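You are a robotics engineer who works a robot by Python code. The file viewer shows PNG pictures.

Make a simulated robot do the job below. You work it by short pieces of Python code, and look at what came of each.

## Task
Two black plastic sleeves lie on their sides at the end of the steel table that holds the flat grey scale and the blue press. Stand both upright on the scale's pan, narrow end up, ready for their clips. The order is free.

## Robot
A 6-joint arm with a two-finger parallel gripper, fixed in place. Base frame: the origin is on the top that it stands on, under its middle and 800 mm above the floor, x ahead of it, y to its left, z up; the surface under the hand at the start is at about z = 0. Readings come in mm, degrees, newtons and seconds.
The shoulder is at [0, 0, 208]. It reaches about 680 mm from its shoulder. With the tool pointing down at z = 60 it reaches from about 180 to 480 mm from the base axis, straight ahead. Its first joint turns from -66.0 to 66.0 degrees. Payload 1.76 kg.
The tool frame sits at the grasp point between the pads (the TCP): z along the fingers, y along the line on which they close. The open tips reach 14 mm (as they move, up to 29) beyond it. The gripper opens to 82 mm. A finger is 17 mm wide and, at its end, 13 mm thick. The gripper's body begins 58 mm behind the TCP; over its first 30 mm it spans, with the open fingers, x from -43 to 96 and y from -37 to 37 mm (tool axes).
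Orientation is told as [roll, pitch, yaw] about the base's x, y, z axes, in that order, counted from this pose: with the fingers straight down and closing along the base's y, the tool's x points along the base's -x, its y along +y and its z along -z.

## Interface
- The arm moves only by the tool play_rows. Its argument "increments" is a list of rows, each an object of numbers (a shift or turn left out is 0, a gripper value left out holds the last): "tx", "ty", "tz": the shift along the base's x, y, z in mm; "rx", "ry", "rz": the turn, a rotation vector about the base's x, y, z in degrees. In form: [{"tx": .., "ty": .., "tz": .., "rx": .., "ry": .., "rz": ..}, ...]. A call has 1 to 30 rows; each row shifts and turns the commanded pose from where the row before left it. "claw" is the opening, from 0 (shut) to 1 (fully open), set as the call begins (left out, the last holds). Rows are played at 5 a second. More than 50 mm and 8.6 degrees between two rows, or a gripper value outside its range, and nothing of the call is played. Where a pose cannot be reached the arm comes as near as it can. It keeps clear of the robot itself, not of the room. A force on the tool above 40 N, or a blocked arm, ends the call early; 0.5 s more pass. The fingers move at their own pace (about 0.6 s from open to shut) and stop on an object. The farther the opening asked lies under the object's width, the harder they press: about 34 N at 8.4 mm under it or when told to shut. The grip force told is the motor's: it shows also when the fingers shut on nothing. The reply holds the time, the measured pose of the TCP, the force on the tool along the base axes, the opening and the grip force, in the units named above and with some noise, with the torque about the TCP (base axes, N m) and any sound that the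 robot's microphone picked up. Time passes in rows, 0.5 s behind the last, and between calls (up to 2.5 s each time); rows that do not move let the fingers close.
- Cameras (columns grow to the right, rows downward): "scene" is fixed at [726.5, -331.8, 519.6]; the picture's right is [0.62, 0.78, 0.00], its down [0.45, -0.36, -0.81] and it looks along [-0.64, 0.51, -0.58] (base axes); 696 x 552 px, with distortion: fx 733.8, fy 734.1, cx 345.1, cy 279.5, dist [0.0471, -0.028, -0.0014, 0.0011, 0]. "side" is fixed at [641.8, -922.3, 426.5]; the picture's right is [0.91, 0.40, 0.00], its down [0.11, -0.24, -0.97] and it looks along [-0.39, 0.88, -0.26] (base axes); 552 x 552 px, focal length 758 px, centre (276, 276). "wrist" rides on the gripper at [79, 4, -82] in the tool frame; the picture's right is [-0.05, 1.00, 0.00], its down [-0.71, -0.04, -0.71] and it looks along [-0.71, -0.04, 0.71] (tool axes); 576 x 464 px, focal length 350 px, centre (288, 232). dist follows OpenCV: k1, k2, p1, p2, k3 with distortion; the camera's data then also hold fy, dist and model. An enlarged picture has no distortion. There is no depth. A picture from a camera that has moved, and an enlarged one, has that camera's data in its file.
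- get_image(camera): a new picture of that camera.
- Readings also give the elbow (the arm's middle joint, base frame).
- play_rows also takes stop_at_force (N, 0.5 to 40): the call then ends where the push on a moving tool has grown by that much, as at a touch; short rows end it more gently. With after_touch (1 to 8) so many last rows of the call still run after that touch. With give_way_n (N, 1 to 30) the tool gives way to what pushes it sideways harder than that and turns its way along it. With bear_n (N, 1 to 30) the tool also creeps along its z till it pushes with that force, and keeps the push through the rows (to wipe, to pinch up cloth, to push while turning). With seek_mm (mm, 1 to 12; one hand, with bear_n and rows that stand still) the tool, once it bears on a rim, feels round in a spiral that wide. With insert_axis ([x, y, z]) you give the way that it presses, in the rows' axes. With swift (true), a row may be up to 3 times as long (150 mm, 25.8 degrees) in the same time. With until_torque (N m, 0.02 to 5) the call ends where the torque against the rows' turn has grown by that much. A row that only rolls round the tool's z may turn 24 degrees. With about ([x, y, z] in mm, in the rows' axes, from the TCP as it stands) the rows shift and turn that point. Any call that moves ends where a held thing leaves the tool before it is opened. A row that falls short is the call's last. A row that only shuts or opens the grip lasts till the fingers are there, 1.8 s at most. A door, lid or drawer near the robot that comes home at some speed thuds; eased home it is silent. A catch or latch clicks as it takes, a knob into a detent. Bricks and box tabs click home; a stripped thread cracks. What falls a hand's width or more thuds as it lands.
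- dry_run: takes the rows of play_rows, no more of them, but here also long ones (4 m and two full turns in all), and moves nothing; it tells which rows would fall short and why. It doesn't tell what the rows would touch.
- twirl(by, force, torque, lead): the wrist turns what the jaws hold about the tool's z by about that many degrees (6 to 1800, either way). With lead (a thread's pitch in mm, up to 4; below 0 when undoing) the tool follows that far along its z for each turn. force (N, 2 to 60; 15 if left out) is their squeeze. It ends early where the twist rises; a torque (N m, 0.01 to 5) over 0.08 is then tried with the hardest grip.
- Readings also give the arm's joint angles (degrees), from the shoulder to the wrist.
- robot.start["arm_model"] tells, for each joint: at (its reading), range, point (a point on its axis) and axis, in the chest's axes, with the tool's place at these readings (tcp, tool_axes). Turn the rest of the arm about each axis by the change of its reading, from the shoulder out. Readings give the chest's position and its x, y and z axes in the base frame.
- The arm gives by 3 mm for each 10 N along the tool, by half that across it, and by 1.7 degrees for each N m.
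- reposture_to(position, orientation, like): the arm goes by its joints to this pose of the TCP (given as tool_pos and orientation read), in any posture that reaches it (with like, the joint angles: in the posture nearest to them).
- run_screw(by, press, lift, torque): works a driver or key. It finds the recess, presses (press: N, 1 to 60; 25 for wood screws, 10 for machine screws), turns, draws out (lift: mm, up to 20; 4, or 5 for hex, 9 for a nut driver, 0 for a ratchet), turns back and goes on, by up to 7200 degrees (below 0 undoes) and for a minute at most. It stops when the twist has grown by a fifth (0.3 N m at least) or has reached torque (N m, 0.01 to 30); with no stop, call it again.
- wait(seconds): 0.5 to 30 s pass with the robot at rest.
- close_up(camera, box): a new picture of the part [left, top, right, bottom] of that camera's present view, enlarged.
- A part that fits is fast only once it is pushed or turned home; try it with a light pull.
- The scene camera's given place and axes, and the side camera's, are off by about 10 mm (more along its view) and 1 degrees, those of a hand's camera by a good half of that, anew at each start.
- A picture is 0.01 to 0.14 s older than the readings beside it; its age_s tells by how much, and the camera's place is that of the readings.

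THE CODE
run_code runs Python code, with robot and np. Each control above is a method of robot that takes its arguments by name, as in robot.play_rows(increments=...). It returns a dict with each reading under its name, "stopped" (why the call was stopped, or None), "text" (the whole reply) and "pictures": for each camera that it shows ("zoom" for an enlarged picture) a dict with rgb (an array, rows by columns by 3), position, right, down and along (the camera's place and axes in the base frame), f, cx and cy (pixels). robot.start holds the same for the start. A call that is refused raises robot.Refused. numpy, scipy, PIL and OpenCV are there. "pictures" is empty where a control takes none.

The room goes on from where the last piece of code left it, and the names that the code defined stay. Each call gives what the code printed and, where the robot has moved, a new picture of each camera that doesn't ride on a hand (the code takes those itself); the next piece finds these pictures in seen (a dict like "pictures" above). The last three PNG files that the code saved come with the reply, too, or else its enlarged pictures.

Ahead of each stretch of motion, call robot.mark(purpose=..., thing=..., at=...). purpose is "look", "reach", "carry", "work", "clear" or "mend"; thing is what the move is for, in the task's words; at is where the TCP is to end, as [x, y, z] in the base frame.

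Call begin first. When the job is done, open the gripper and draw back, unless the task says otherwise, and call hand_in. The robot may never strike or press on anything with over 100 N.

Request:
begin()

```text
The code runs in /workdir/runs/start0.
t: 0.0
tool_pos: [271.7, -84.3, 282.7]
orientation: [0.1, 0.0, 0.0]
force: [-0.1, -0.8, 0.0]
ft_torque: [0.0, 0.02, -0.01]
opening: 81.4
finger_force: 0.0
joint angles: [17.3, 3.0, 0.0, 83.4, 0.1, 93.6, -17.4]
elbow: [35.7, -13.3, 438.5]
chest position: [-0.5, 1.2, 208.9]
chest axes: [[1.0, -0.0002, 0.0], [0.0002, 1.0, 0.0], [0.0, 0.0, 1.0]]
at 0 s; pictures: scene, side
```

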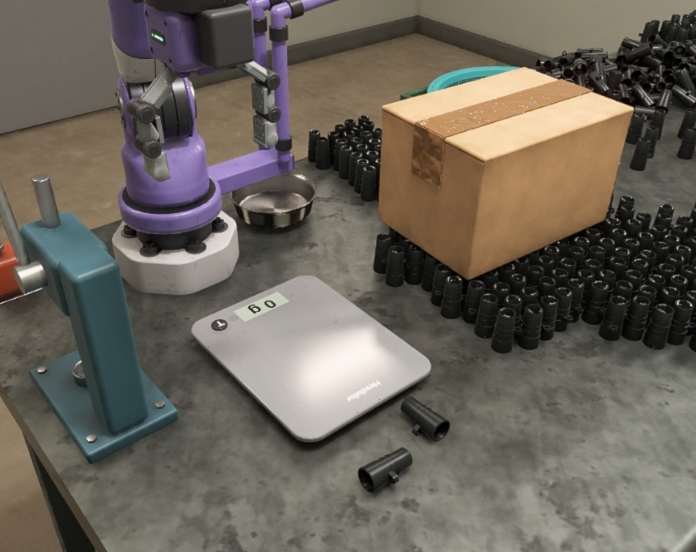

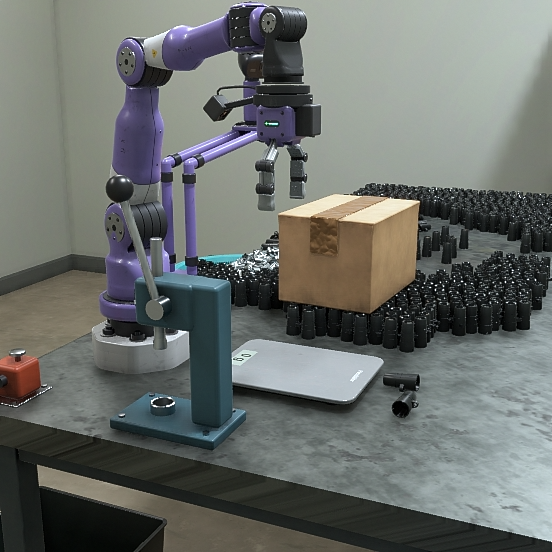

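```python
print(robot.start.keys())
print(robot.start['arm_model'])
print(robot.start['text'])
from PIL import Image
a=robot.close_up(camera='scene',box=[340,375,480,515])
b=robot.close_up(camera='side',box=[360,350,450,440])
w=robot.get_image(camera='wrist')
for n,r in (('a',a),('b',b),('w',w)):
    for k,p in r['pictures'].items():
        print(n,k,{x:(y if x!='rgb' else y.shape) for x,y in p.items()})
        Image.fromarray(p['rgb']).save(n+'.png')
```

```text
dict_keys(['stopped', 'text', 't', 'tool_pos', 'orientation', 'force', 'ft_torque', 'opening', 'finger_force', 'joint angles', 'elbow', 'chest position', 'chest axes', 'pictures', 'arm_model'])
{'at': [17.33, 3.03, 0.0, 83.36, 0.09, 93.6, -17.4], 'range': [[-64.0, 64.0], [-84.0, 118.0], [0.0, 0.0], [2.0, 147.0], [-84.0, 84.0], [-115.0, 115.0], [-172.0, 172.0]], 'point': [[0.0, 0.0, -108.0], [0.0, 0.0, 0.0], [3.5, -1.1, 69.0], [35.2, -11.0, 228.8], [222.4, -69.4, 266.0], [271.5, -84.8, 269.3], [271.5, -84.8, 208.3]], 'axis': [[0.0, 0.0, -1.0], [0.2978, 0.9546, 0.0], [0.0, 0.0, 0.0], [0.2978, 0.9546, 0.0], [0.0602, -0.0188, -0.998], [0.2992, 0.9542, 0.0001], [0.0004, 0.0, -1.0]], 'slides': [False, False, False, False, False, False, False], 'tcp': [271.6, -84.8, 74.9], 'tool_axes': [[-1.0, 0.0001, -0.0004], [0.0001, 1.0, 0.0], [0.0004, 0.0, -1.0]]}
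t: 0.0
tool_pos: [271.7, -84.3, 282.7]
orientation: [0.1, 0.0, 0.0]
force: [-0.1, -0.8, 0.0]
ft_torque: [0.0, 0.02, -0.01]
opening: 81.4
finger_force: 0.0
joint angles: [17.3, 3.0, 0.0, 83.4, 0.1, 93.6, -17.4]
elbow: [35.7, -13.3, 438.5]
chest position: [-0.5, 1.2, 208.9]
chest axes: [[1.0, -0.0002, 0.0], [0.0002, 1.0, 0.0], [0.0, 0.0, 1.0]]
a zoom {'position': array([ 726.5, -331.8,  519.6]), 'right': array([0.6247, 0.7808, 0.    ]), 'down': array([ 0.4524, -0.362 , -0.815 ]), 'along': array([-0.6364,  0.5092, -0.5794]), 'f': 2891.4, 'cx': 93.0, 'cy': -375.6, 'age_s': 0.04, 'rgb': (549, 696, 3)}
b zoom {'position': array([ 641.8, -922.3,  426.5]), 'right': array([0.9148, 0.404 , 0.    ]), 'down': array([ 0.1054, -0.2387, -0.9654]), 'along': array([-0.39  ,  0.8831, -0.261 ]), 'f': 4650.9, 'cx': -515.2, 'cy': -453.9, 'age_s': 0.022, 'rgb': (552, 552, 3)}
w wrist {'position': array([190.7, -81.4, 363.8]), 'right': array([5.430e-02, 9.986e-01, 9.000e-04]), 'down': array([ 0.705 , -0.039 ,  0.7082]), 'along': array([ 0.7071, -0.0378, -0.7061]), 'f': 349.6, 'cx': 288.0, 'cy': 232.0, 'age_s': 0.018, 'rgb': (464, 576, 3)}
at 0 s; pictures: a.png, b.png, w.png
```

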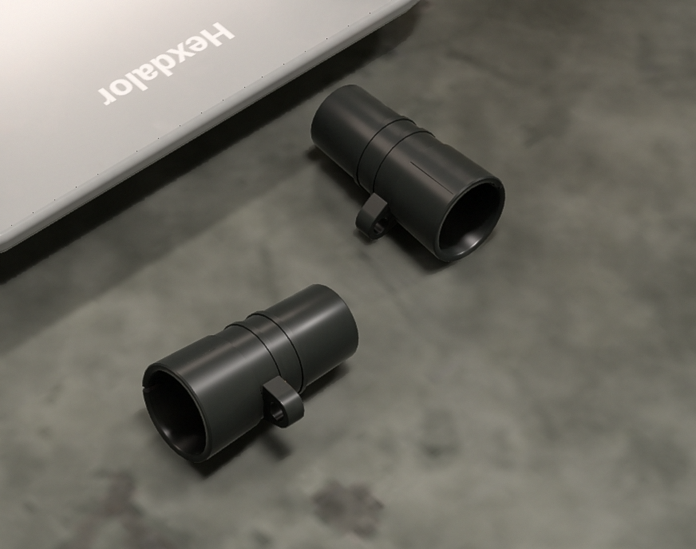

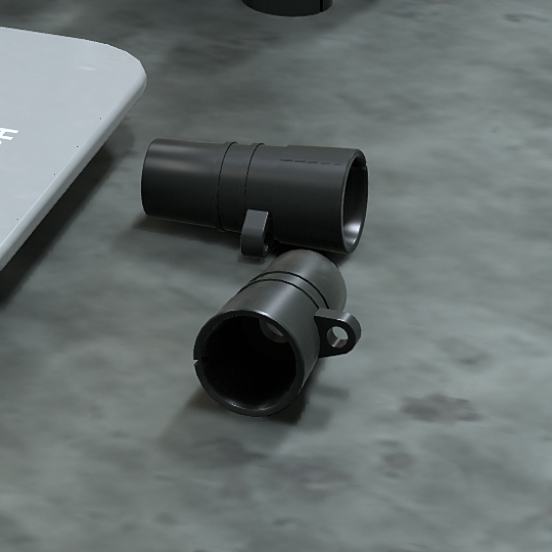

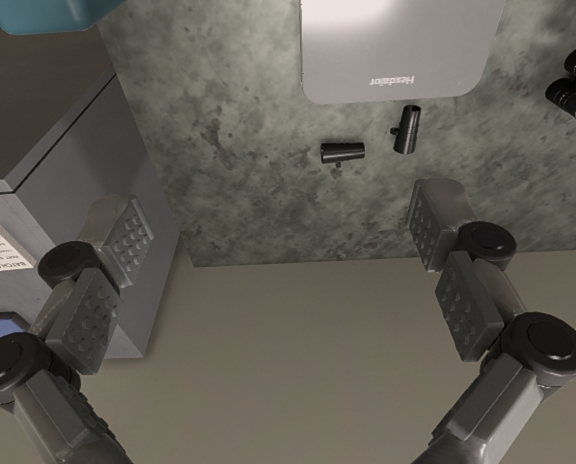

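```python
A0=a['pictures']['zoom'];B0=b['pictures']['zoom'];W0=w['pictures']['wrist']
def cu(cam,box,name):
    r=robot.close_up(camera=cam,box=box); p=r['pictures']['zoom']
    print(name,{x:(y if x!='rgb' else y.shape) for x,y in p.items()})
    Image.fromarray(p['rgb']).save(name+'.png'); return p
W1=cu('wrist',[310,90,430,186],'w1')
A1=cu('scene',[170,255,450,475],'a1')
B1=cu('side',[220,300,400,480],'b1')
```

```text
w1 {'position': array([190.7, -81.4, 363.8]), 'right': array([5.430e-02, 9.986e-01, 9.000e-04]), 'down': array([ 0.705 , -0.039 ,  0.7082]), 'along': array([ 0.7071, -0.0378, -0.7061]), 'f': 1677.9, 'cx': -105.6, 'cy': 683.2, 'age_s': 0.018, 'rgb': (464, 576, 3)}
a1 {'position': array([ 726.5, -331.8,  519.6]), 'right': array([0.6247, 0.7808, 0.    ]), 'down': array([ 0.4524, -0.362 , -0.815 ]), 'along': array([-0.6364,  0.5092, -0.5794]), 'f': 1827.6, 'cx': 435.1, 'cy': 62.1, 'age_s': 0.04, 'rgb': (549, 696, 3)}
b1 {'position': array([ 641.8, -922.3,  426.5]), 'right': array([0.9148, 0.404 , 0.    ]), 'down': array([ 0.1054, -0.2387, -0.9654]), 'along': array([-0.39  ,  0.8831, -0.261 ]), 'f': 2325.5, 'cx': 171.7, 'cy': -73.6, 'age_s': 0.022, 'rgb': (552, 552, 3)}
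at 0 s; pictures: w1.png, a1.png, b1.png
```

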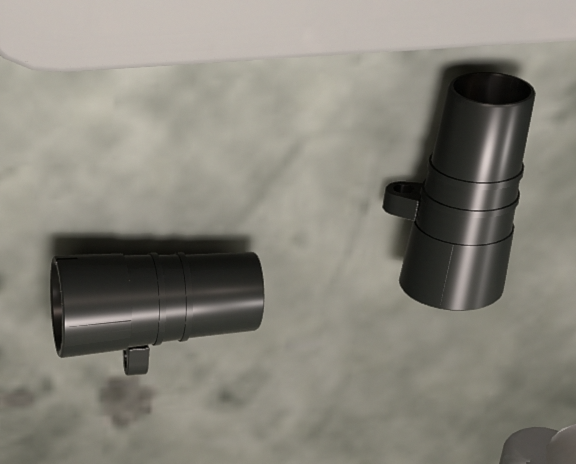

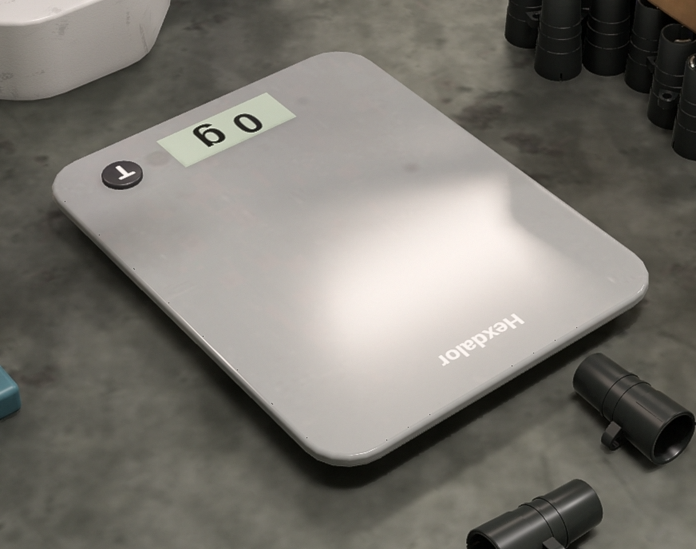

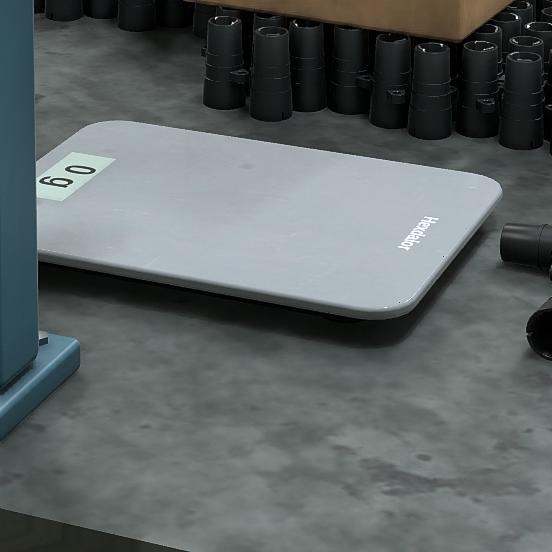

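```python
def ray(p,u,v):
    d=np.array(p['along'])+np.array(p['right'])*(u-p['cx'])/p['f']+np.array(p['down'])*(v-p['cy'])/p['f']
    return np.array(p['position'],float),d/np.linalg.norm(d)
def onz(p,u,v,z):
    o,d=ray(p,u,v); return o+d*(z-o[2])/d[2]
def tri(*obs):
    M=np.zeros((3,3));bb=np.zeros(3);R=[ray(*o) for o in obs]
    for o,d in R:
        P=np.eye(3)-np.outer(d,d);M+=P;bb+=P@o
    x=np.linalg.solve(M,bb)
    return x.round(1),[round(np.linalg.norm(np.cross(x-o,d)),1) for o,d in R]
def proj(p,X):
    d=np.array(X,float)-p['position'];z=d@p['along']
    return np.stack([p['cx']+p['f']*(d@p['right'])/z,p['cy']+p['f']*(d@p['down'])/z],-1)
np.set_printoptions(suppress=True,precision=2,linewidth=160)
print('A wide',tri((A0,471,220),(B0,355,201)), onz(A0,471,220,12),onz(B0,355,201,12),onz(W1,452,288,12))
print('A narrow',onz(A0,338,117,11),onz(B0,151,177,11),onz(W1,494,88,11))
print('B wide',tri((A0,175,412),(B0,248,362),(W1,57,306)),onz(A0,175,412,12),onz(B0,248,362,12),onz(W1,57,306,12))
print('B narrow',onz(A0,332,322,11),onz(W1,259,291,11))
print('B eye',tri((A0,277,411),(B0,337,337),(W1,127,360)))
print('A eye',tri((A0,378,228),(B0,268,241),(W1,403,202)))
print('T',onz(A1,122,172,18))
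print('disp corner',tri((A1,296,117),(B1,115,158)),tri((A1,266,93),(B1,73,153)))
print('H',tri((A1,517,321),(B1,431,219),(W0,411,80)))
print('r',tri((A1,445,360),(B1,405,249),(W0,372,82)))
for uv in [(340,52),(52,185),(335,460),(648,275)]: print(onz(A1,*uv,18))
```

```text
A wide (array([428.8,  20.1,  25.8]), [np.float64(6.3), np.float64(6.3)]) [412.99  32.76  12.  ] [428.78  43.7   12.  ] [416.1   40.85  12.  ]
A narrow [367.92  31.95  11.  ] [382.44  40.86  11.  ] [366.33  41.32  11.  ]
B wide (array([420.2, -55.1,  13.2]), [np.float64(7.2), np.float64(9.8), np.float64(4.4)]) [412.69 -57.71  12.  ] [428.56 -48.22  12.  ] [415.91 -53.86  12.  ]
B narrow [414.79 -13.02  11.  ] [415.03  -5.16  11.  ]
B eye (array([434.9, -38.2,  14.7]), [np.float64(7.5), np.float64(9.5), np.float64(4.0)])
A eye (array([402.3,  25.6,   3.8]), [np.float64(8.8), np.float64(11.3), np.float64(5.3)])
T [154.81 -49.5   18.  ]
disp corner (array([193.7,  18.9,  33.9]), [np.float64(4.3), np.float64(4.3)]) (array([171.3,  18.6,  33.6]), [np.float64(4.8), np.float64(4.8)])
H (array([339.2,  29.6,  18.3]), [np.float64(7.9), np.float64(11.0), np.float64(5.5)])
r (array([339.1,  -7.7,  18.5]), [np.float64(7.4), np.float64(10.9), np.float64(5.4)])
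[140.69  78.78  18.  ]
[143.66 -77.77  18.  ]
[347.32 -74.9   18.  ]
[346.45  83.25  18.  ]
at 0 s; pictures: none, as the robot has not moved
```

```python
from scipy.spatial.transform import Rotation as Rot, Slerp
from scipy.optimize import least_squares
am=robot.start['arm_model']; q0=np.array(am['at']); PT=np.array(am['point']); AX=np.array(am['axis']); RG=np.array(am['range'])
CH=np.array([0,0,208.]); IDX=[0,1,3,4,5,6]
def fk(q,allp=False):
    R=np.eye(3);t=np.zeros(3);pts=[]
    for i in range(7):
        pts.append(R@PT[i]+t+CH)
        if i==2: continue
        Ri=Rot.from_rotvec(AX[i]/np.linalg.norm(AX[i])*np.radians(q[i]-q0[i])).as_matrix()
        ti=PT[i]-Ri@PT[i]
        t=R@ti+t;R=R@Ri
    p=R@np.array(am['tcp'])+t+CH; Rt=R@np.array(am['tool_axes']).T
    return (p,Rt,np.array(pts)) if allp else (p,Rt)
def ik(p,R,qi=None,lim=True):
    qi=q0 if qi is None else qi
    def f(x):
        q=np.zeros(7);q[IDX]=x;pp,RR=fk(q)
        return np.r_[pp-p,200*Rot.from_matrix(RR@R.T).as_rotvec()]
    lo,hi=(RG[IDX,0],RG[IDX,1]) if lim else (RG[IDX,0]-40,RG[IDX,1]+40)
    s=least_squares(f,np.clip(np.array(qi)[IDX],lo+.01,hi-.01),bounds=(lo,hi))
    q=np.zeros(7);q[IDX]=s.x
    return q,np.linalg.norm(s.fun)
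RD=np.diag([-1.,1,-1])
def Rz(a): return Rot.from_euler('z',a,degrees=True).as_matrix()
def Ry(a): return Rot.from_euler('y',a,degrees=True).as_matrix()
def Rx(a): return Rot.from_euler('x',a,degrees=True).as_matrix()
def pose(yaw,pitch): return Rz(yaw)@Ry(pitch)@RD
for a_ in (25,30,35):
    print('a',a_)
    print(' pickA',ik(np.array([370,38,30.]),pose(0,-a_)))
    print(' pickB',ik(np.array([415,-8,30.]),pose(-90,-a_)))
    for yaw in (0,-20,-40,-60,-80):
        for P in ([240,30,66],[280,30,66],[310,30,66],[280,-30,66],[310,-30,66]):
            q,e=ik(np.array(P,float),pose(yaw,90-a_),lim=False)
            print('  place',yaw,P,q.round(0),round(e,1),fk(q,True)[2][5].round(0))
```

```text
a 25
 pickA (array([ -8.14,  28.17,   0.  , 117.95,   3.48,   9.1 ,   6.84]), np.float64(1.0880055985375385e-13))
 pickB (array([-15.23,  58.11,   0.  ,  63.85,  46.61,  55.87,  65.53]), np.float64(8.849725136752974e-14))
  place 0 [240, 30, 66] [ -6.  62.   0.  70.  13. 114.  -9.] 0.0 [416.  30. 148.]
  place 0 [280, 30, 66] [ -5.  74.   0.  46.   7. 126.  -4.] 0.0 [456.  30. 148.]
  place 0 [310, 30, 66] [ -4.  91.   0.  12.   5. 142.  -1.] 7.4 [478.  29. 152.]
  place 0 [280, -30, 66] [  5.  74.   0.  46.  -7. 126.   4.] 0.0 [456. -30. 148.]
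  place 0 [310, -30, 66] [  4.  91.   0.  12.  -5. 142.   1.] 7.4 [478. -29. 152.]
  place -20 [240, 30, 66] [ -1.  63.   0.  70.  44. 117. -32.] 0.0 [406. -30. 148.]
  place -20 [280, 30, 66] [  0.  72.   0.  50.  31. 126. -17.] 0.0 [446. -30. 148.]
  place -20 [310, 30, 66] [  1.  92.   0.  11.  21. 143.  -5.] 0.7 [475. -30. 149.]
  place -20 [280, -30, 66] [ 10.  73.   0.  47.  16. 126.  -9.] 0.0 [446. -90. 148.]
  place -20 [310, -30, 66] [  9.  91.   0.  11.  12. 142.  -3.] 5.4 [470. -90. 151.]
  place -40 [240, 30, 66] [  5.  63.   0.  74.  70. 123. -50.] 0.0 [375. -83. 148.]
  place -40 [280, 30, 66] [  6.  70.   0.  57.  56. 128. -33.] 0.0 [415. -83. 148.]
  place -40 [310, 30, 66] [  6.  79.   0.  38.  46. 135. -21.] 0.0 [445. -83. 148.]
  place -40 [280, -30, 66] [ 15.  71.   0.  52.  41. 126. -23.] 0.0 [ 415. -143.  148.]
  place -40 [310, -30, 66] [ 14.  83.   0.  27.  32. 137. -12.] 0.0 [ 445. -143.  148.]
  place -60 [240, 30, 66] [ 12.  61.   0.  84.  90. 132. -65.] 0.0 [ 328. -123.  148.]
  place -60 [280, 30, 66] [ 11.  66.   0.  69.  80. 134. -50.] 0.0 [ 368. -123.  148.]
  place -60 [310, 30, 66] [ 10.  72.   0.  54.  72. 137. -39.] 0.0 [ 398. -123.  148.]
  place -60 [280, -30, 66] [ 20.  69.   0.  61.  66. 130. -40.] 0.0 [ 368. -183.  148.]
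  place -60 [310, -30, 66] [ 19.  75.   0.  45.  58. 135. -29.] 0.0 [ 398. -183.  148.]
  place -80 [240, 30, 66] [ 19.  58.   0.  99. 106. 146. -79.] 0.0 [ 271. -143.  148.]
  place -80 [280, 30, 66] [ 16.  62.   0.  85. 100. 146. -66.] 0.0 [ 311. -144.  148.]
  place -80 [310, 30, 66] [ 15.  66.   0.  73.  95. 146. -56.] 0.0 [ 341. -144.  148.]
  place -80 [280, -30, 66] [ 25.  65.   0.  75.  88. 138. -57.] 0.0 [ 311. -204.  148.]
  place -80 [310, -30, 66] [ 23.  69.   0.  62.  83. 140. -47.] 0.0 [ 341. -204.  148.]
a 30
 pickA (array([ -8.75,  27.41,   0.  , 122.28,   4.37,   0.61,   7.55]), np.float64(4.213230145070625e-13))
 pickB (array([-17.96,  62.22,   0.  ,  58.74,  56.64,  55.29,  59.22]), np.float64(2.0381222190923943e-13))
  place 0 [240, 30, 66] [ -6.  58.   0.  74.  17. 109. -13.] 0.0 [408.  30. 163.]
  place 0 [280, 30, 66] [ -5.  68.   0.  53.   9. 119.  -5.] 0.0 [448.  30. 163.]
  place 0 [310, 30, 66] [ -4.  85.   0.  19.   5. 135.  -1.] 0.0 [478.  30. 163.]
  place 0 [280, -30, 66] [  5.  68.   0.  53.  -9. 119.   5.] 0.0 [448. -30. 163.]
  place 0 [310, -30, 66] [  4.  85.   0.  19.  -5. 135.   1.] 0.0 [478. -30. 163.]
  place -20 [240, 30, 66] [ -2.  60.   0.  73.  53. 114. -39.] 0.0 [398. -28. 163.]
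  place -20 [280, 30, 66] [ -0.  68.   0.  55.  36. 121. -22.] 0.0 [438. -28. 163.]
  place -20 [310, 30, 66] [  1.  79.   0.  31.  26. 131. -10.] 0.0 [468. -28. 163.]
  place -20 [280, -30, 66] [  9.  68.   0.  53.  19. 120. -12.] 0.0 [438. -88. 163.]
  place -20 [310, -30, 66] [  9.  83.   0.  24.  14. 133.  -5.] 0.0 [468. -88. 163.]
  place -40 [240, 30, 66] [  4.  61.   0.  76.  77. 121. -56.] 0.0 [369. -78. 163.]
  place -40 [280, 30, 66] [  5.  67.   0.  60.  62. 125. -38.] 0.0 [409. -78. 163.]
  place -40 [310, 30, 66] [  5.  74.   0.  43.  51. 130. -25.] 0.0 [439. -78. 163.]
  place -40 [280, -30, 66] [ 14.  68.   0.  56.  46. 122. -28.] 0.0 [ 409. -138.  163.]
  place -40 [310, -30, 66] [ 14.  77.   0.  37.  37. 130. -16.] 0.0 [ 439. -138.  163.]
  place -60 [240, 30, 66] [ 11.  59.   0.  86.  97. 131. -70.] 0.0 [ 324. -116.  163.]
  place -60 [280, 30, 66] [ 10.  64.   0.  71.  86. 132. -54.] 0.0 [ 364. -116.  163.]
  place -60 [310, 30, 66] [  9.  69.   0.  57.  78. 133. -42.] 0.0 [ 394. -116.  163.]
  place -60 [280, -30, 66] [ 19.  66.   0.  64.  72. 127. -44.] 0.0 [ 364. -176.  163.]
  place -60 [310, -30, 66] [ 18.  72.   0.  49.  63. 131. -32.] 0.0 [ 394. -176.  163.]
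  place -80 [240, 30, 66] [ 18.  56.   0. 101. 111. 146. -81.] 0.0 [ 269. -136.  163.]
  place -80 [280, 30, 66] [ 15.  60.   0.  87. 105. 144. -68.] 0.0 [ 309. -136.  163.]
  place -80 [310, 30, 66] [ 14.  64.   0.  75. 100. 144. -58.] 0.0 [ 339. -136.  163.]
  place -80 [280, -30, 66] [ 24.  62.   0.  76.  94. 136. -60.] 0.0 [ 309. -196.  163.]
  place -80 [310, -30, 66] [ 22.  67.   0.  64.  88. 137. -49.] 0.0 [ 339. -196.  163.]
a 35
 pickA (array([ -9.44,  27.33,   0.  , 126.18,   5.46,  -8.1 ,   8.54]), np.float64(3.7727638323039374e-13))
 pickB (array([-20.41,  67.67,   0.  ,  51.23,  67.69,  54.48,  51.2 ]), np.float64(2.1620069677091683e-13))
  place 0 [240, 30, 66] [ -8.  54.   0.  78.  26. 104. -21.] 0.0 [399.  30. 178.]
  place 0 [280, 30, 66] [ -5.  63.   0.  59.  11. 113.  -7.] 0.0 [439.  30. 178.]
  place 0 [310, 30, 66] [ -4.  75.   0.  37.   6. 124.  -3.] 0.0 [469.  30. 178.]
  place 0 [280, -30, 66] [  5.  63.   0.  59. -11. 113.   7.] 0.0 [439. -30. 178.]
  place 0 [310, -30, 66] [  4.  75.   0.  37.  -6. 124.   3.] 0.0 [469. -30. 178.]
  place -20 [240, 30, 66] [ -3.  58.   0.  75.  63. 111. -48.] 0.0 [390. -24. 178.]
  place -20 [280, 30, 66] [ -1.  64.   0.  59.  43. 116. -27.] 0.0 [430. -24. 178.]
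  place -20 [310, 30, 66] [ -0.  73.   0.  41.  31. 124. -15.] 0.0 [460. -24. 178.]
  place -20 [280, -30, 66] [  8.  64.   0.  59.  24. 114. -16.] 0.0 [430. -84. 178.]
  place -20 [310, -30, 66] [  9.  74.   0.  38.  17. 124.  -8.] 0.0 [460. -84. 178.]
  place -40 [240, 30, 66] [  3.  59.   0.  78.  86. 119. -63.] 0.0 [362. -72. 178.]
  place -40 [280, 30, 66] [  3.  64.   0.  63.  70. 121. -43.] 0.0 [402. -72. 178.]
  place -40 [310, 30, 66] [  4.  70.   0.  48.  57. 125. -29.] 0.0 [432. -72. 178.]
  place -40 [280, -30, 66] [ 13.  64.   0.  60.  54. 118. -34.] 0.0 [ 402. -132.  178.]
  place -40 [310, -30, 66] [ 13.  72.   0.  44.  43. 124. -21.] 0.0 [ 432. -132.  178.]
  place -60 [240, 30, 66] [ 10.  57.   0.  88. 104. 130. -74.] 0.0 [ 320. -108.  178.]
  place -60 [280, 30, 66] [  9.  62.   0.  73.  93. 130. -58.] 0.0 [ 360. -108.  178.]
  place -60 [310, 30, 66] [  8.  67.   0.  59.  83. 130. -45.] 0.0 [ 390. -108.  178.]
  place -60 [280, -30, 66] [ 18.  63.   0.  66.  79. 124. -49.] 0.0 [ 360. -168.  178.]
  place -60 [310, -30, 66] [ 17.  69.   0.  53.  69. 127. -36.] 0.0 [ 390. -168.  178.]
  place -80 [240, 30, 66] [ 16.  53.   0. 103. 117. 146. -83.] 0.0 [ 268. -127.  178.]
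  place -80 [280, 30, 66] [ 14.  57.   0.  88. 111. 143. -70.] 0.0 [ 308. -127.  178.]
  place -80 [310, 30, 66] [ 13.  61.   0.  76. 105. 142. -60.] 0.0 [ 338. -127.  178.]
  place -80 [280, -30, 66] [ 23.  60.   0.  78. 101. 134. -63.] 0.0 [ 308. -187.  178.]
  place -80 [310, -30, 66] [ 21.  64.   0.  66.  94. 135. -52.] 0.0 [ 338. -187.  178.]
at 0 s; pictures: none, as the robot has not moved
```

```python
G1=cu('side',[190,70,340,220],'g1')
G2=cu('scene',[90,0,330,190],'g2')
G3=cu('side',[90,0,340,250],'g3')
```

```text
g1 {'position': array([ 641.8, -922.3,  426.5]), 'right': array([0.91, 0.4 , 0.  ]), 'down': array([ 0.11, -0.24, -0.97]), 'along': array([-0.39,  0.88, -0.26]), 'f': 2790.6, 'cx': 316.5, 'cy': 758.1, 'age_s': 0.022, 'rgb': (552, 552, 3)}
g2 {'position': array([ 726.5, -331.8,  519.6]), 'right': array([0.62, 0.78, 0.  ]), 'down': array([ 0.45, -0.36, -0.81]), 'along': array([-0.64,  0.51, -0.58]), 'f': 2138.1, 'cx': 739.7, 'cy': 807.9, 'age_s': 0.04, 'rgb': (549, 696, 3)}
g3 {'position': array([ 641.8, -922.3,  426.5]), 'right': array([0.91, 0.4 , 0.  ]), 'down': array([ 0.11, -0.24, -0.97]), 'along': array([-0.39,  0.88, -0.26]), 'f': 1674.3, 'cx': 410.7, 'cy': 609.4, 'age_s': 0.022, 'rgb': (552, 552, 3)}
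at 0 s; pictures: g1.png, g2.png, g3.png
```

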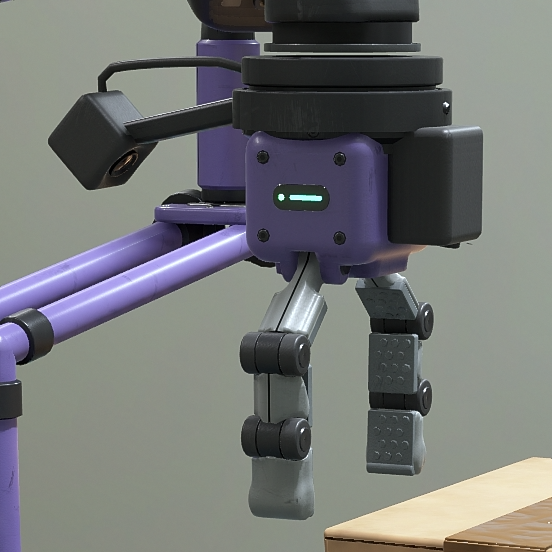

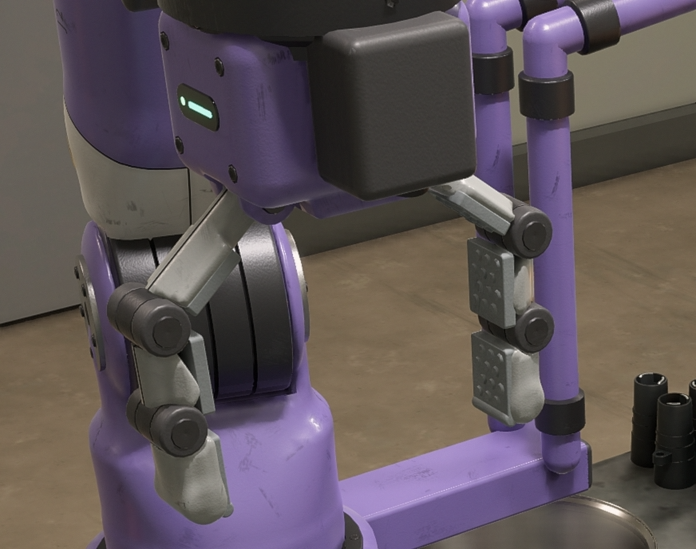

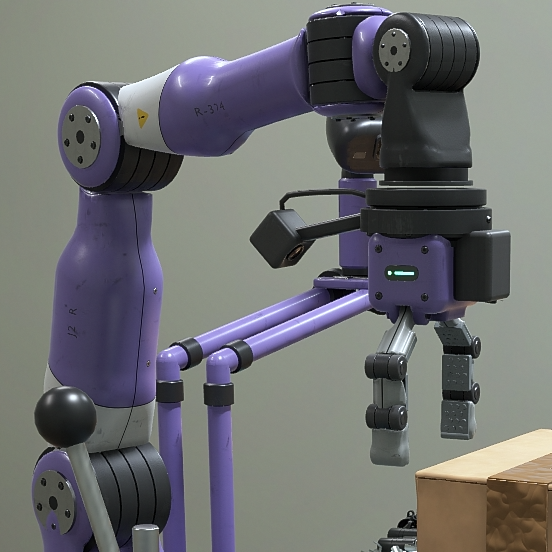

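```python
F1=cu('wrist',[60,185,185,285],'f1')
F2=cu('wrist',[380,172,505,272],'f2')
F3=cu('wrist',[280,0,576,238],'f3')
```

```text
f1 {'position': array([190.7, -81.4, 363.8]), 'right': array([0.05, 1.  , 0.  ]), 'down': array([ 0.7 , -0.04,  0.71]), 'along': array([ 0.71, -0.04, -0.71]), 'f': 1610.8, 'cx': 1050.6, 'cy': 218.2, 'age_s': 0.018, 'rgb': (464, 576, 3)}
f2 {'position': array([190.7, -81.4, 363.8]), 'right': array([0.05, 1.  , 0.  ]), 'down': array([ 0.7 , -0.04,  0.71]), 'along': array([ 0.71, -0.04, -0.71]), 'f': 1610.8, 'cx': -423.9, 'cy': 278.1, 'age_s': 0.018, 'rgb': (464, 576, 3)}
f3 {'position': array([190.7, -81.4, 363.8]), 'right': array([0.05, 1.  , 0.  ]), 'down': array([ 0.7 , -0.04,  0.71]), 'along': array([ 0.71, -0.04, -0.71]), 'f': 680.2, 'cx': 15.6, 'cy': 451.5, 'age_s': 0.018, 'rgb': (464, 576, 3)}
at 0 s; pictures: f1.png, f2.png, f3.png
```

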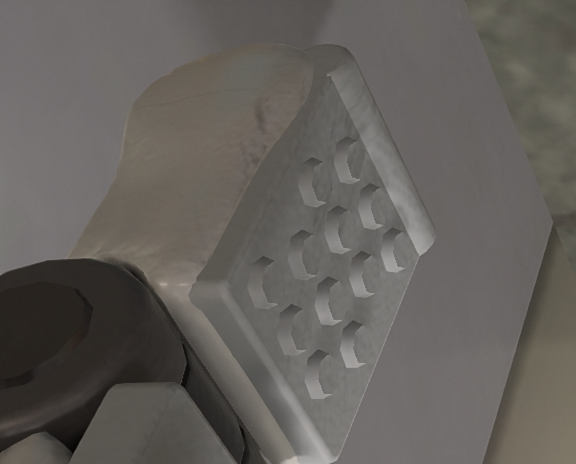

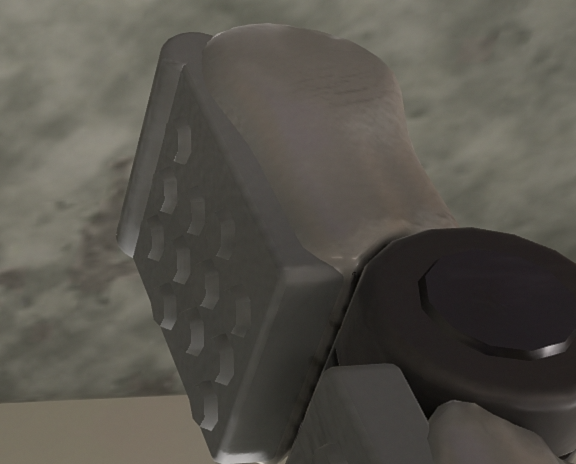

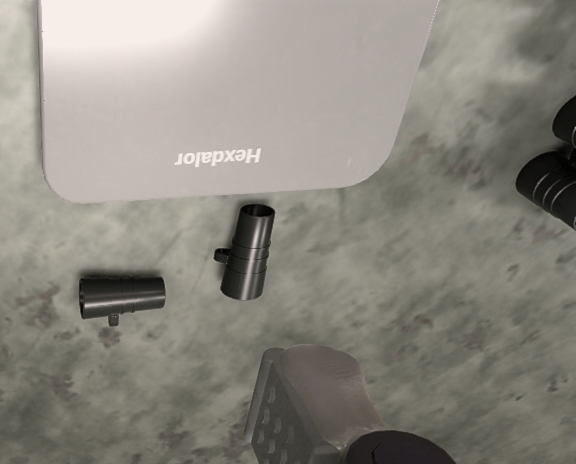

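```python
def ori2R(o): return Rot.from_euler('xyz',o,degrees=True).as_matrix()@RD
P0=np.array(robot.start['tool_pos']);R0=ori2R(robot.start['orientation'])
def ontooly(p,u,v,y,P=P0,R=R0):
    o,d=ray(p,u,v);o=R.T@(o-P);d=R.T@d
    return o+d*(y-o[1])/d[1]
Lc=[(331,77),(419,252),(339,456),(227,287),(349,48),(436,240)]
Rc=[(183,65),(134,258),(215,459),(283,269),(161,45),(117,240)]
for l,r in zip(Lc,Rc): print(ontooly(F1,*l,-41.2),ontooly(F2,*r,41.2))
print('side: pad far',[ontooly(G1,*uv,41) for uv in [(367,471),(412,475),(369,410),(414,413),(369,334),(415,337)]])
print('scene: pad far',[ontooly(G2,*uv,41) for uv in [(472,403),(507,424),(472,331),(506,350),(469,240),(504,258)]])
print('cam',[ontooly(G1,*uv,4-12) for uv in [(88,190),(48,140),(90,92),(128,145)]])
print('box',[ontooly(G1,*uv,-22) for uv in [(450,245),(450,130)]])
S0=robot.get_image(camera='scene')['pictures']['scene']
print({k:v for k,v in S0.items() if k!='rgb'})
for uv in [(501,347),(528,345),(485,333),(450,314),(394,282),(610,336),(655,345)]: print(uv,onz(S0,*uv,0))
print(onz(F3,520,185,0))
for uv in [(89,462),(178,418),(30,378)]: print('press',uv,onz(S0,*uv,0))
```

```text
[ 23.98 -41.2  -10.6 ] [10.27 41.2   8.12]
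[  9.15 -41.2  -10.24] [-8.04 41.2   7.71]
[  9.3  -41.2  -26.35] [ -6.37  41.2  -13.3 ]
[ 24.06 -41.2  -26.89] [ 11.55  41.2  -13.23]
[ 23.68 -41.2   -7.62] [ 8.54 41.2  12.71]
[  7.79 -41.2   -7.86] [-9.99 41.2  11.75]
side: pad far [array([-0.91, 41.  , 11.6 ]), array([-17.6 ,  41.  ,  11.88]), array([-1.56, 41.  , -9.49]), array([-18.15,  41.  ,  -9.41]), array([ -1.44,  41.  , -35.37]), array([-18.28,  41.  , -35.13])]
scene: pad far [array([26.27, 41.  , 18.68]), array([ 8.54, 41.  , 18.59]), array([23.22, 41.  , -3.77]), array([ 6.42, 41.  , -3.88]), array([ 21.1 ,  41.  , -30.14]), array([  4.29,  41.  , -30.21])]
cam [array([ 79.05,  -8.  , -84.28]), array([  93.67,   -8.  , -100.18]), array([  77.51,   -8.  , -115.86]), array([ 63.84,  -8.  , -99.14])]
box [array([-54.88, -22.  , -71.85]), array([ -54.44,  -22.  , -106.54])]
{'position': array([ 726.5, -331.8,  519.6]), 'right': array([0.62, 0.78, 0.  ]), 'down': array([ 0.45, -0.36, -0.81]), 'along': array([-0.64,  0.51, -0.58]), 'f': 733.8, 'cx': 345.1, 'cy': 279.5, 'fy': 734.1, 'dist': array([ 0.05, -0.03, -0.  ,  0.  ,  0.  ]), 'model': 'radial', 'age_s': 0.04}
(501, 347) [359.6  177.81   0.  ]
(528, 345) [375.68 203.22   0.  ]
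(485, 333) [332.57 181.98   0.  ]
(450, 314) [284.2  176.09   0.  ]
(394, 282) [197.04 168.01   0.  ]
(610, 336) [422.22 285.74   0.  ]
(655, 345) [461.82 310.89   0.  ]
[365.09 184.35   0.  ]
press (89, 462) [ 233.6  -234.36    0.  ]
press (178, 418) [ 235.22 -145.37    0.  ]
press (30, 378) [  89.88 -237.26    0.  ]
at 0 s; pictures: none, as the robot has not moved
```

```python
import cv2
TA=robot.close_up(camera='scene',box=[200,300,600,552])['pictures']['zoom']
TB=robot.close_up(camera='side',box=[290,320,520,550])['pictures']['zoom']
TW=robot.close_up(camera='wrist',box=[180,0,520,272])['pictures']['zoom']
def rect(p,z,x0=280,x1=540,y0=-200,y1=160,s=2):
    xs=np.arange(x0,x1,1/s);ys=np.arange(y0,y1,1/s)
    X,Y=np.meshgrid(xs,ys,indexing='ij')
    uv=proj(p,np.stack([X,Y,np.full_like(X,z)],-1)).astype(np.float32)
    return cv2.remap(p['rgb'],uv[...,0],uv[...,1],cv2.INTER_CUBIC)
ra,rb,rw=[rect(p,0) for p in (TA,TB,TW)]
for n,r in (('ra',ra),('rb',rb),('rw',rw)): Image.fromarray(r).save(n+'.png')
```

```text
at 0 s; pictures: ra.png, rb.png, rw.png
```

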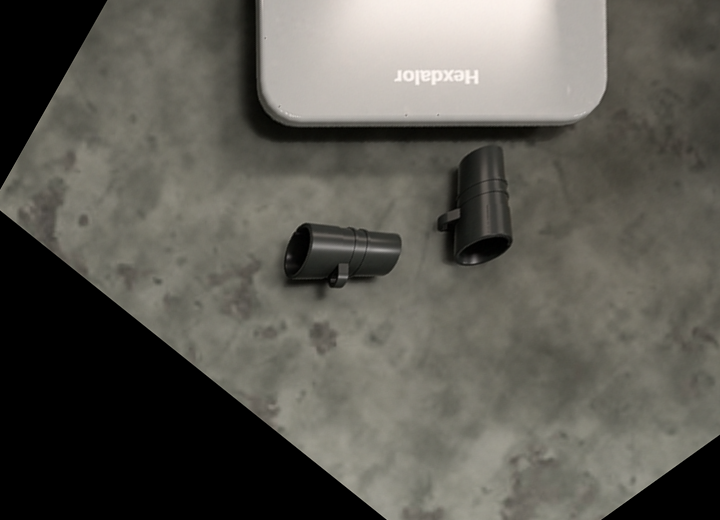

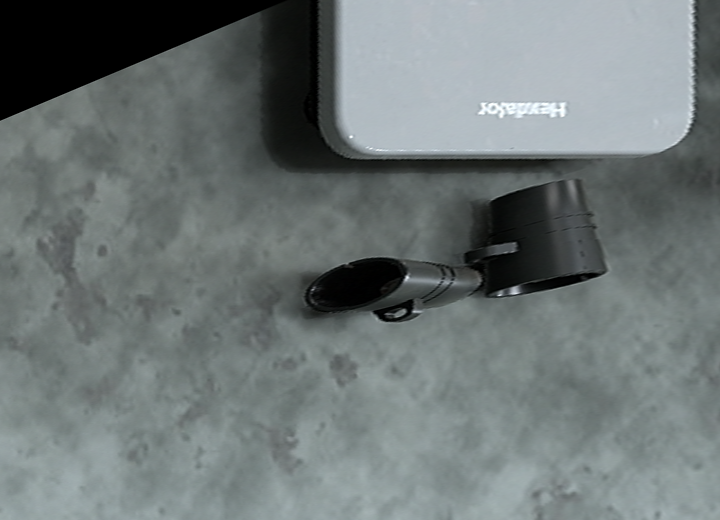

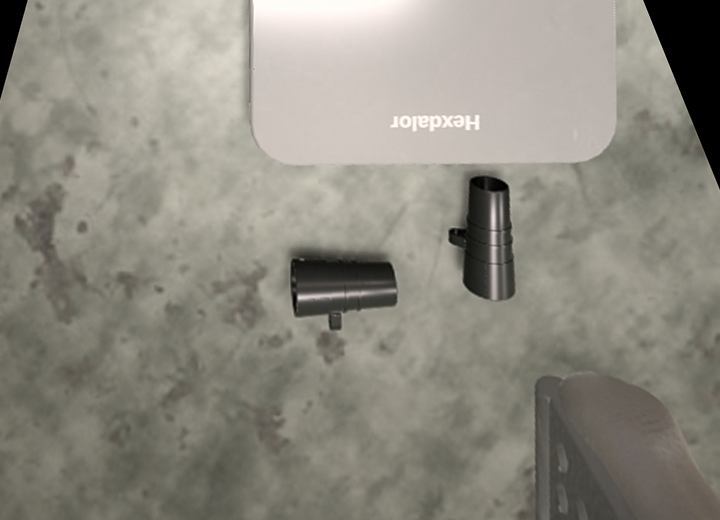

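```python
def hp(im):
    g=np.log(cv2.cvtColor(im,cv2.COLOR_RGB2GRAY).astype(np.float32)+5)
    return cv2.GaussianBlur(g,(0,0),1.5)-cv2.GaussianBlur(g,(0,0),10)
def match(r1,r2,guess,h=26,sr=16,step=36,thr=0.7):
    g1,g2=hp(r1),hp(r2);out={}
    for i in range(h,g1.shape[0]-h,step):
        for j in range(h,g1.shape[1]-h,step):
            i2,j2=i+guess[0],j+guess[1]
            if min(i2,j2)-h-sr<0 or i2+h+sr>=g2.shape[0] or j2+h+sr>=g2.shape[1]: continue
            if r1[i-h:i+h+1,j-h:j+h+1].mean(2).min()<45 or r1[i-h:i+h+1,j-h:j+h+1].mean(2).max()>190: continue
            if np.abs(g1[i-h:i+h+1,j-h:j+h+1]).max()>0.3: continue
            c=cv2.matchTemplate(g2[i2-h-sr:i2+h+sr+1,j2-h-sr:j2+h+sr+1],g1[i-h:i+h+1,j-h:j+h+1],cv2.TM_CCOEFF_NORMED)
            k,l=np.unravel_index(c.argmax(),c.shape)
            if c[k,l]<thr or k in(0,2*sr) or l in (0,2*sr): continue
            dk=.5*(c[k-1,l]-c[k+1,l])/(c[k-1,l]-2*c[k,l]+c[k+1,l]);dl=.5*(c[k,l-1]-c[k,l+1])/(c[k,l-1]-2*c[k,l]+c[k,l+1])
            out[(i,j)]=(i2-sr+k+dk,j2-sr+l+dl)
    return out
mb=match(ra,rb,(32,20));mw=match(ra,rw,(10,6))
print(len(mb),len(mw))
def rc(ij): return np.array([280+ij[0]/2,-200+ij[1]/2,0])
for p in (A0,A1,G2,TA): p['cam']='scene'
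for p in (B0,B1,G1,G3,TB): p['cam']='side'
for p in (W0,W1,F1,F2,F3,TW): p['cam']='wrist'
tab=[]
for k in set(mb)|set(mw):
    if k[0]<200 and 200<k[1]<640: continue
    o=[(TA,proj(TA,rc(k)))]
    if k in mb:o.append((TB,proj(TB,rc(mb[k]))))
    if k in mw:o.append((TW,proj(TW,rc(mw[k]))))
    tab.append(o)
print(len(tab))
CAM={'scene':np.zeros(6),'side':np.zeros(6),'wrist':np.zeros(6)}
def cor(p,C=None):
    c=(C or CAM)[p['cam']];M=np.stack([p['right'],p['down'],p['along']],1)
    M2=M@Rot.from_rotvec(np.radians(c[3:])).as_matrix()
    q=dict(p);q['position']=p['position']+M@c[:3];q['right'],q['down'],q['along']=M2.T;return q
free=[[(TA,proj(TA,rc((69,479)))),(TB,proj(TB,rc((102,565)))),(TW,proj(TW,rc((114.5,480))))],
      [(TA,proj(TA,rc((80,395)))),(TB,proj(TB,rc((112,478)))),(TW,proj(TW,rc((126,391))))],
      [(A1,(296,117)),(B1,(115,158))],[(A1,(266,93)),(B1,(73,153))],
      [(A0,(175,412)),(B0,(248,362)),(W1,(57,306))],[(A0,(471,220)),(B0,(355,201))]]
# pad corners: (picture, uv, side y, side x, end)
pads=[(F1,(331,77),-1,1,0),(F1,(419,252),-1,-1,0),(F1,(339,456),-1,-1,1),(F1,(227,287),-1,1,1),
      (F2,(183,65),1,1,0),(F2,(134,258),1,-1,0),(F2,(215,459),1,-1,1),(F2,(283,269),1,1,1),
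      (G1,(367,463),1,1,0),(G1,(412,466),1,-1,0),(G1,(369,411),1,1,1),(G1,(414,414),1,-1,1),
      (G2,(472,397),1,1,0),(G2,(507,417),1,-1,0),(G2,(472,333),1,1,1),(G2,(506,352),1,-1,1)]
def trif(obs):
    M=np.zeros((3,3));bb=np.zeros(3);R=[ray(p,*uv) for p,uv in obs]
    for o,d in R:
        P=np.eye(3)-np.outer(d,d);M+=P;bb+=P@o
    x=np.linalg.solve(M,bb);return x,np.concatenate([np.cross(x-o,d) for o,d in R])
def res(x,det=False):
    C={'scene':x[:6],'side':x[6:12],'wrist':x[12:18]};hy,hx,z0,z1,zt=x[18:23]
    cache={}
    def cc(p):
        if id(p) not in cache: cache[id(p)]=cor(p,C)
        return cache[id(p)]
    r1=[]
    for o in tab:
        X,e=trif([(cc(p),uv) for p,uv in o]);r1+=list(e/0.4)+[(X[2]-zt)/0.7]
    r2=[]
    for o in free:
        X,e=trif([(cc(p),uv) for p,uv in o]);r2+=list(e/0.4)
        if det: print(X,np.abs(e).max())
    r3=[]
    for p,uv,sy,sx,en in pads:
        X=P0+R0@np.array([sx*hx,sy*hy,(z0,z1)[en]]);o,d=ray(cc(p),*uv)
        r3+=list(np.cross(X-o,d)/(0.3 if p['cam']=='wrist' else 1.0))
    s=np.array([6,6,10,.6,.6,.6])
    pr=np.r_[x[:6]/s,x[6:12]/s,x[12:18]/s/.6,(hy-41.5)/1,(hx-8.2)/.5,(z0-10.5)/1,(z1+9)/3,zt/1.5]
    if det: print([np.sqrt(np.mean(np.square(r))) for r in (r1,r2,r3)],pr)
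    return np.r_[r1,r2,r3,pr]
x=np.r_[np.zeros(18),41.5,8.2,10.5,-9,0]
s=least_squares(res,x,loss='soft_l1',f_scale=2.5);X0=s.x;print(X0);res(X0,True)
CAM={'scene':X0[:6],'side':X0[6:12],'wrist':X0[12:18]}
```

```text
70 64
73
[ 1.39  4.77 -3.06  0.48  0.84 -0.16 -6.7  -0.66  4.66 -0.03 -0.09 -0.04  4.55 -2.2  14.59 -0.17  0.23  0.48 41.98  8.22 10.   -8.05  0.03]
[335.98  36.84  18.6 ] 0.0717515841526506
[340.95  -4.17  18.42] 0.2654264262654351
[175.39  45.04  18.5 ] 0.39359152028640665
[152.07  44.97  18.1 ] 0.19269714613119504
[419.49 -48.49  11.53] 0.13031246214740122
[419.75  43.14  11.5 ] 0.06616024664219822
[np.float64(0.15330781894894752), np.float64(0.31521105309351866), np.float64(0.39026855776194125)] [ 0.23  0.79 -0.31  0.79  1.4  -0.26 -1.12 -0.11  0.47 -0.06 -0.15 -0.06  1.26 -0.61  2.43 -0.47  0.64  1.32  0.48  0.04 -0.5   0.32  0.02]
at 0 s; pictures: none, as the robot has not moved
```

```python
def cuc(cam,box,name=None):
    p=robot.close_up(camera=cam,box=[int(v) for v in box])['pictures']['zoom'];p['cam']=cam
    if name: Image.fromarray(p['rgb']).save(name+'.png')
    return p
cA,cB,cW=cor(A0),cor(B0),cor(W1)
print('A narrow',tri((cA,337,118),(cB,152,177),(cW,494,88)),onz(cW,494,88,10))
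print('B narrow',tri((cA,333,322),(cW,259,291)),onz(cW,259,291,10))
print('B eye',tri((cA,277,411),(cB,337,337),(cW,126,360)),[onz(cW,*uv,13) for uv in [(127,374),(148,373)]])
print('A eye',tri((cA,378,228),(cB,268,241)),[onz(cW,*uv,11) for uv in [(384,196),(384,211),(417,198),(417,215)]])
print('B sil',[onz(cW,*uv,11) for uv in [(54,256),(62,357),(258,252),(260,330),(160,298),(187,297)]])
print('A sil',[onz(cW,*uv,11) for uv in [(400,282),(503,292),(453,85),(535,93)]])
def circ(c,ax,r,n=48):
    ax=ax/np.linalg.norm(ax);u=np.cross(ax,[0.1,0.2,1]);u/=np.linalg.norm(u);v=np.cross(ax,u);t=np.linspace(0,2*np.pi,n)
    return c+r*(np.outer(np.cos(t),u)+np.outer(np.sin(t),v))
def draw(p,curves,name,gain=1.0):
    im=np.clip(255*(p['rgb']/255.)**(1/gain),0,255).astype(np.uint8).copy();q=cor(p)
    for c in curves:
        for uv in proj(q,c): cv2.circle(im,tuple(int(round(t)) for t in uv),1,(255,0,0),-1)
    Image.fromarray(im).save(name+'.png')
Aw=np.array([419.75,43.14,11.5]);An=tri((cA,337,118),(cB,152,177),(cW,494,88))[0]
Bw=np.array([419.49,-48.49,11.5]);Bn=tri((cA,333,322),(cW,259,291))[0]
cv=[circ(Aw,An-Aw,11.6),circ(An,An-Aw,9),circ(Bw,Bn-Bw,11.6),circ(Bn,Bn-Bw,9)]
draw(A0,cv,'da',1.6);draw(B0,cv,'db',1.6);draw(W1,cv,'dw',1.6)
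```

```text
A narrow (array([372.8,  44.6,   8.5]), [np.float64(0.6), np.float64(0.3), np.float64(0.5)]) [372.3  44.6  10. ]
B narrow (array([420.3,  -1. ,   8.1]), [np.float64(0.6), np.float64(0.6)]) [419.44  -0.86  10.  ]
B eye (array([434.3, -31.9,  13.1]), [np.float64(0.1), np.float64(0.3), np.float64(0.3)]) [array([438.79, -31.3 ,  13.  ]), array([438.82, -26.22,  13.  ])]
A eye (array([403.8,  28.8,   4.8]), [np.float64(0.1), np.float64(0.1)]) [array([395.92,  24.54,  11.  ]), array([399.68,  25.1 ,  11.  ]), array([396.88,  32.03,  11.  ]), array([401.16,  32.72,  11.  ])]
B sil [array([406.48, -49.14,  11.  ]), array([434.25, -46.93,  11.  ]), array([408.4 ,  -2.32,  11.  ]), array([429.6 ,   0.19,  11.  ]), array([419.22, -24.16,  11.  ]), array([419.35, -17.84,  11.  ])]
A sil [array([418.45,  31.59,  11.  ]), array([422.7 ,  56.22,  11.  ]), array([370.57,  35.36,  11.  ]), array([373.47,  53.24,  11.  ])]
at 0 s; pictures: da.png, db.png, dw.png
```

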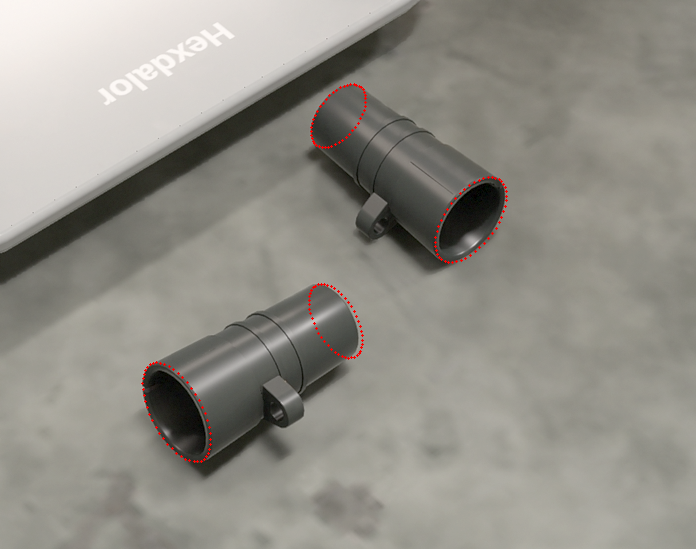

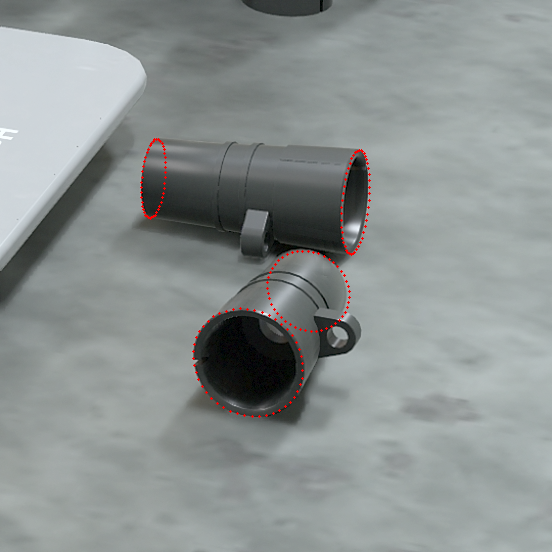

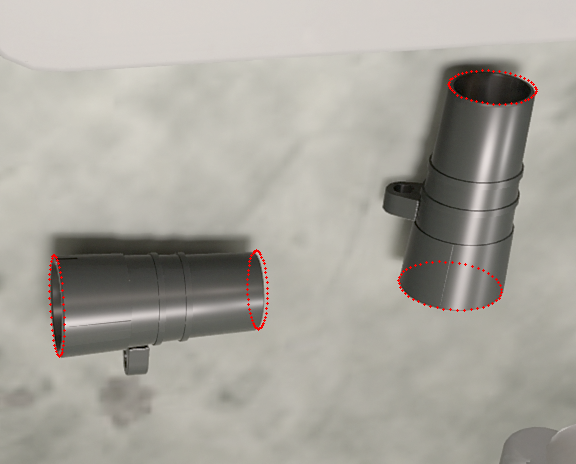

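```python
An=np.array([372.8,44.5,8.7]);Bn=np.array([419.8,-1.3,8.7])
TILT=37;EXT=28.7
def grasp(Wd,Nr,s=30.0,clear=1.3,tilt=TILT):
    h=(Wd-Nr).copy();h[2]=0;h/=np.linalg.norm(h);yaw=np.degrees(np.arctan2(h[1],h[0]))
    R=pose(yaw,-tilt);tip=Wd-s*h;tip[2]=clear+8.5*np.sin(np.radians(tilt))
    return tip-EXT*R[:,2],R,yaw
def torows(P,R,poses):
    rows=[]
    for p,r in poses:
        d=p-P;v=np.degrees(Rot.from_matrix(r@R.T).as_rotvec())
        rows.append(dict(zip(('tx','ty','tz','rx','ry','rz'),[round(float(t),3) for t in np.r_[d,v]])));P,R=p,r
    return rows
def bez(C,t):
    C=[np.array(c,float) for c in C]
    while len(C)>1: C=[(1-t)*a+t*b for a,b in zip(C[:-1],C[1:])]
    return C[0]
def sm(t): t=np.clip(t,0,1);return t*t*(3-2*t)
def path(C,Ra,Rb,r0=0,r1=1,v=34,wv=7.0,ramp=2.5):
    """Bezier through controls C, turn between r0..r1 of it; eased rows."""
    ts=np.linspace(0,1,400);Pp=np.array([bez(C,t) for t in ts]);rv=Rot.from_matrix(Rb@Ra.T).as_rotvec()
    fr=sm((ts-r0)/(r1-r0)) if (r0,r1)!=(0,1) else ts
    c=np.r_[0,np.cumsum(np.hypot(np.linalg.norm(np.diff(Pp,axis=0),axis=1)/v,np.diff(fr)*np.degrees(np.linalg.norm(rv))/wv))]
    n=2
    while True:
        k=np.arange(n)+.5;w_=np.minimum(1,np.minimum(k,n-k)/ramp)
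        if w_.sum()>=c[-1]:break
        n+=1
    tt=np.interp(np.cumsum(w_)/w_.sum()*c[-1],c,ts)
    return [(bez(C,t),Rot.from_rotvec(rv*np.interp(t,ts,fr)).as_matrix()@Ra) for t in tt]
gA,RA,yA=grasp(Aw,An);gB,RB,yB=grasp(Bw,Bn)
hA=gA-45*RA[:,2];hB=gB-45*RB[:,2]
print(gA,yA,hA,gB,yB,hB)
RP=pose(0,93.4-TILT);pA=np.array([268,38,64.]);pB=np.array([268,-28,64.])
seq=[(hA,RA),(gA,RA),(gA+[0,0,60],RA),(pA+[0,0,25],RP),(pA,RP),(pA-40*RP[:,2],RP),(pA+[15,0,55],RP),(hB,RB),(gB,RB),(gB+[0,0,60],RB),(pB+[0,0,25],RP),(pB,RP)]
print(robot.dry_run(increments=torows(P0,R0,seq))['text'])
q=q0
for p,r in seq:
    q,e=ik(p,r,q,lim=False);print(p,q,round(e,2))
```

```text
[372.5   44.51  29.34] -1.659222078886548 [345.43  45.29  65.27] [419.8   -1.22  29.34] -90.37638135533503 [419.98  25.86  65.27]
would fall short: row 1, 4, 5, 6, 7, 8, 9, 10, 11 (row 1: the arm can't take that pose from this posture; short by 255.0 mm and 36.0 degrees; another posture of the arm reaches the last pose)
[345.43  45.29  65.27] [-14.11  15.8    0.   133.93   9.47  -5.6   13.65] 0.0
[372.5   44.51  29.34] [-12.3   28.3    0.   126.41   8.51 -10.76  12.83] 0.0
[372.5   44.51  89.34] [-12.27  15.38   0.   125.98   8.35   2.44  10.85] 0.0
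[268.  38.  89.] [ -6.65  58.08   0.    64.37  13.53 114.38  -8.66] 0.0
[268.  38.  64.] [ -6.91  61.93   0.    63.41  15.81 111.62 -10.89] 0.0
[301.32  38.    86.14] [ -5.61  69.7    0.    42.48   8.29 124.39  -3.74] 0.0
[283.  38. 119.] [ -5.96  58.59   0.    55.85   9.35 122.17  -4.62] 0.0
[419.98  25.86  65.27] [-25.62  72.74   0.    33.51  88.47  56.74  31.59] 11.43
[419.8   -1.22  29.34] [-22.16  77.99   0.    32.16  83.27  55.92  35.3 ] 1.85
[419.8   -1.22  89.34] [-22.34  69.79   0.    33.25  91.5   55.86  24.66] 8.2
[268. -28.  89.] [  4.94  57.7    0.    65.03 -10.18 113.92   6.59] 0.0
[268. -28.  64.] [  5.15  61.49   0.    64.16 -12.   111.08   8.37] 0.0
at 0 s; pictures: scene, side
```

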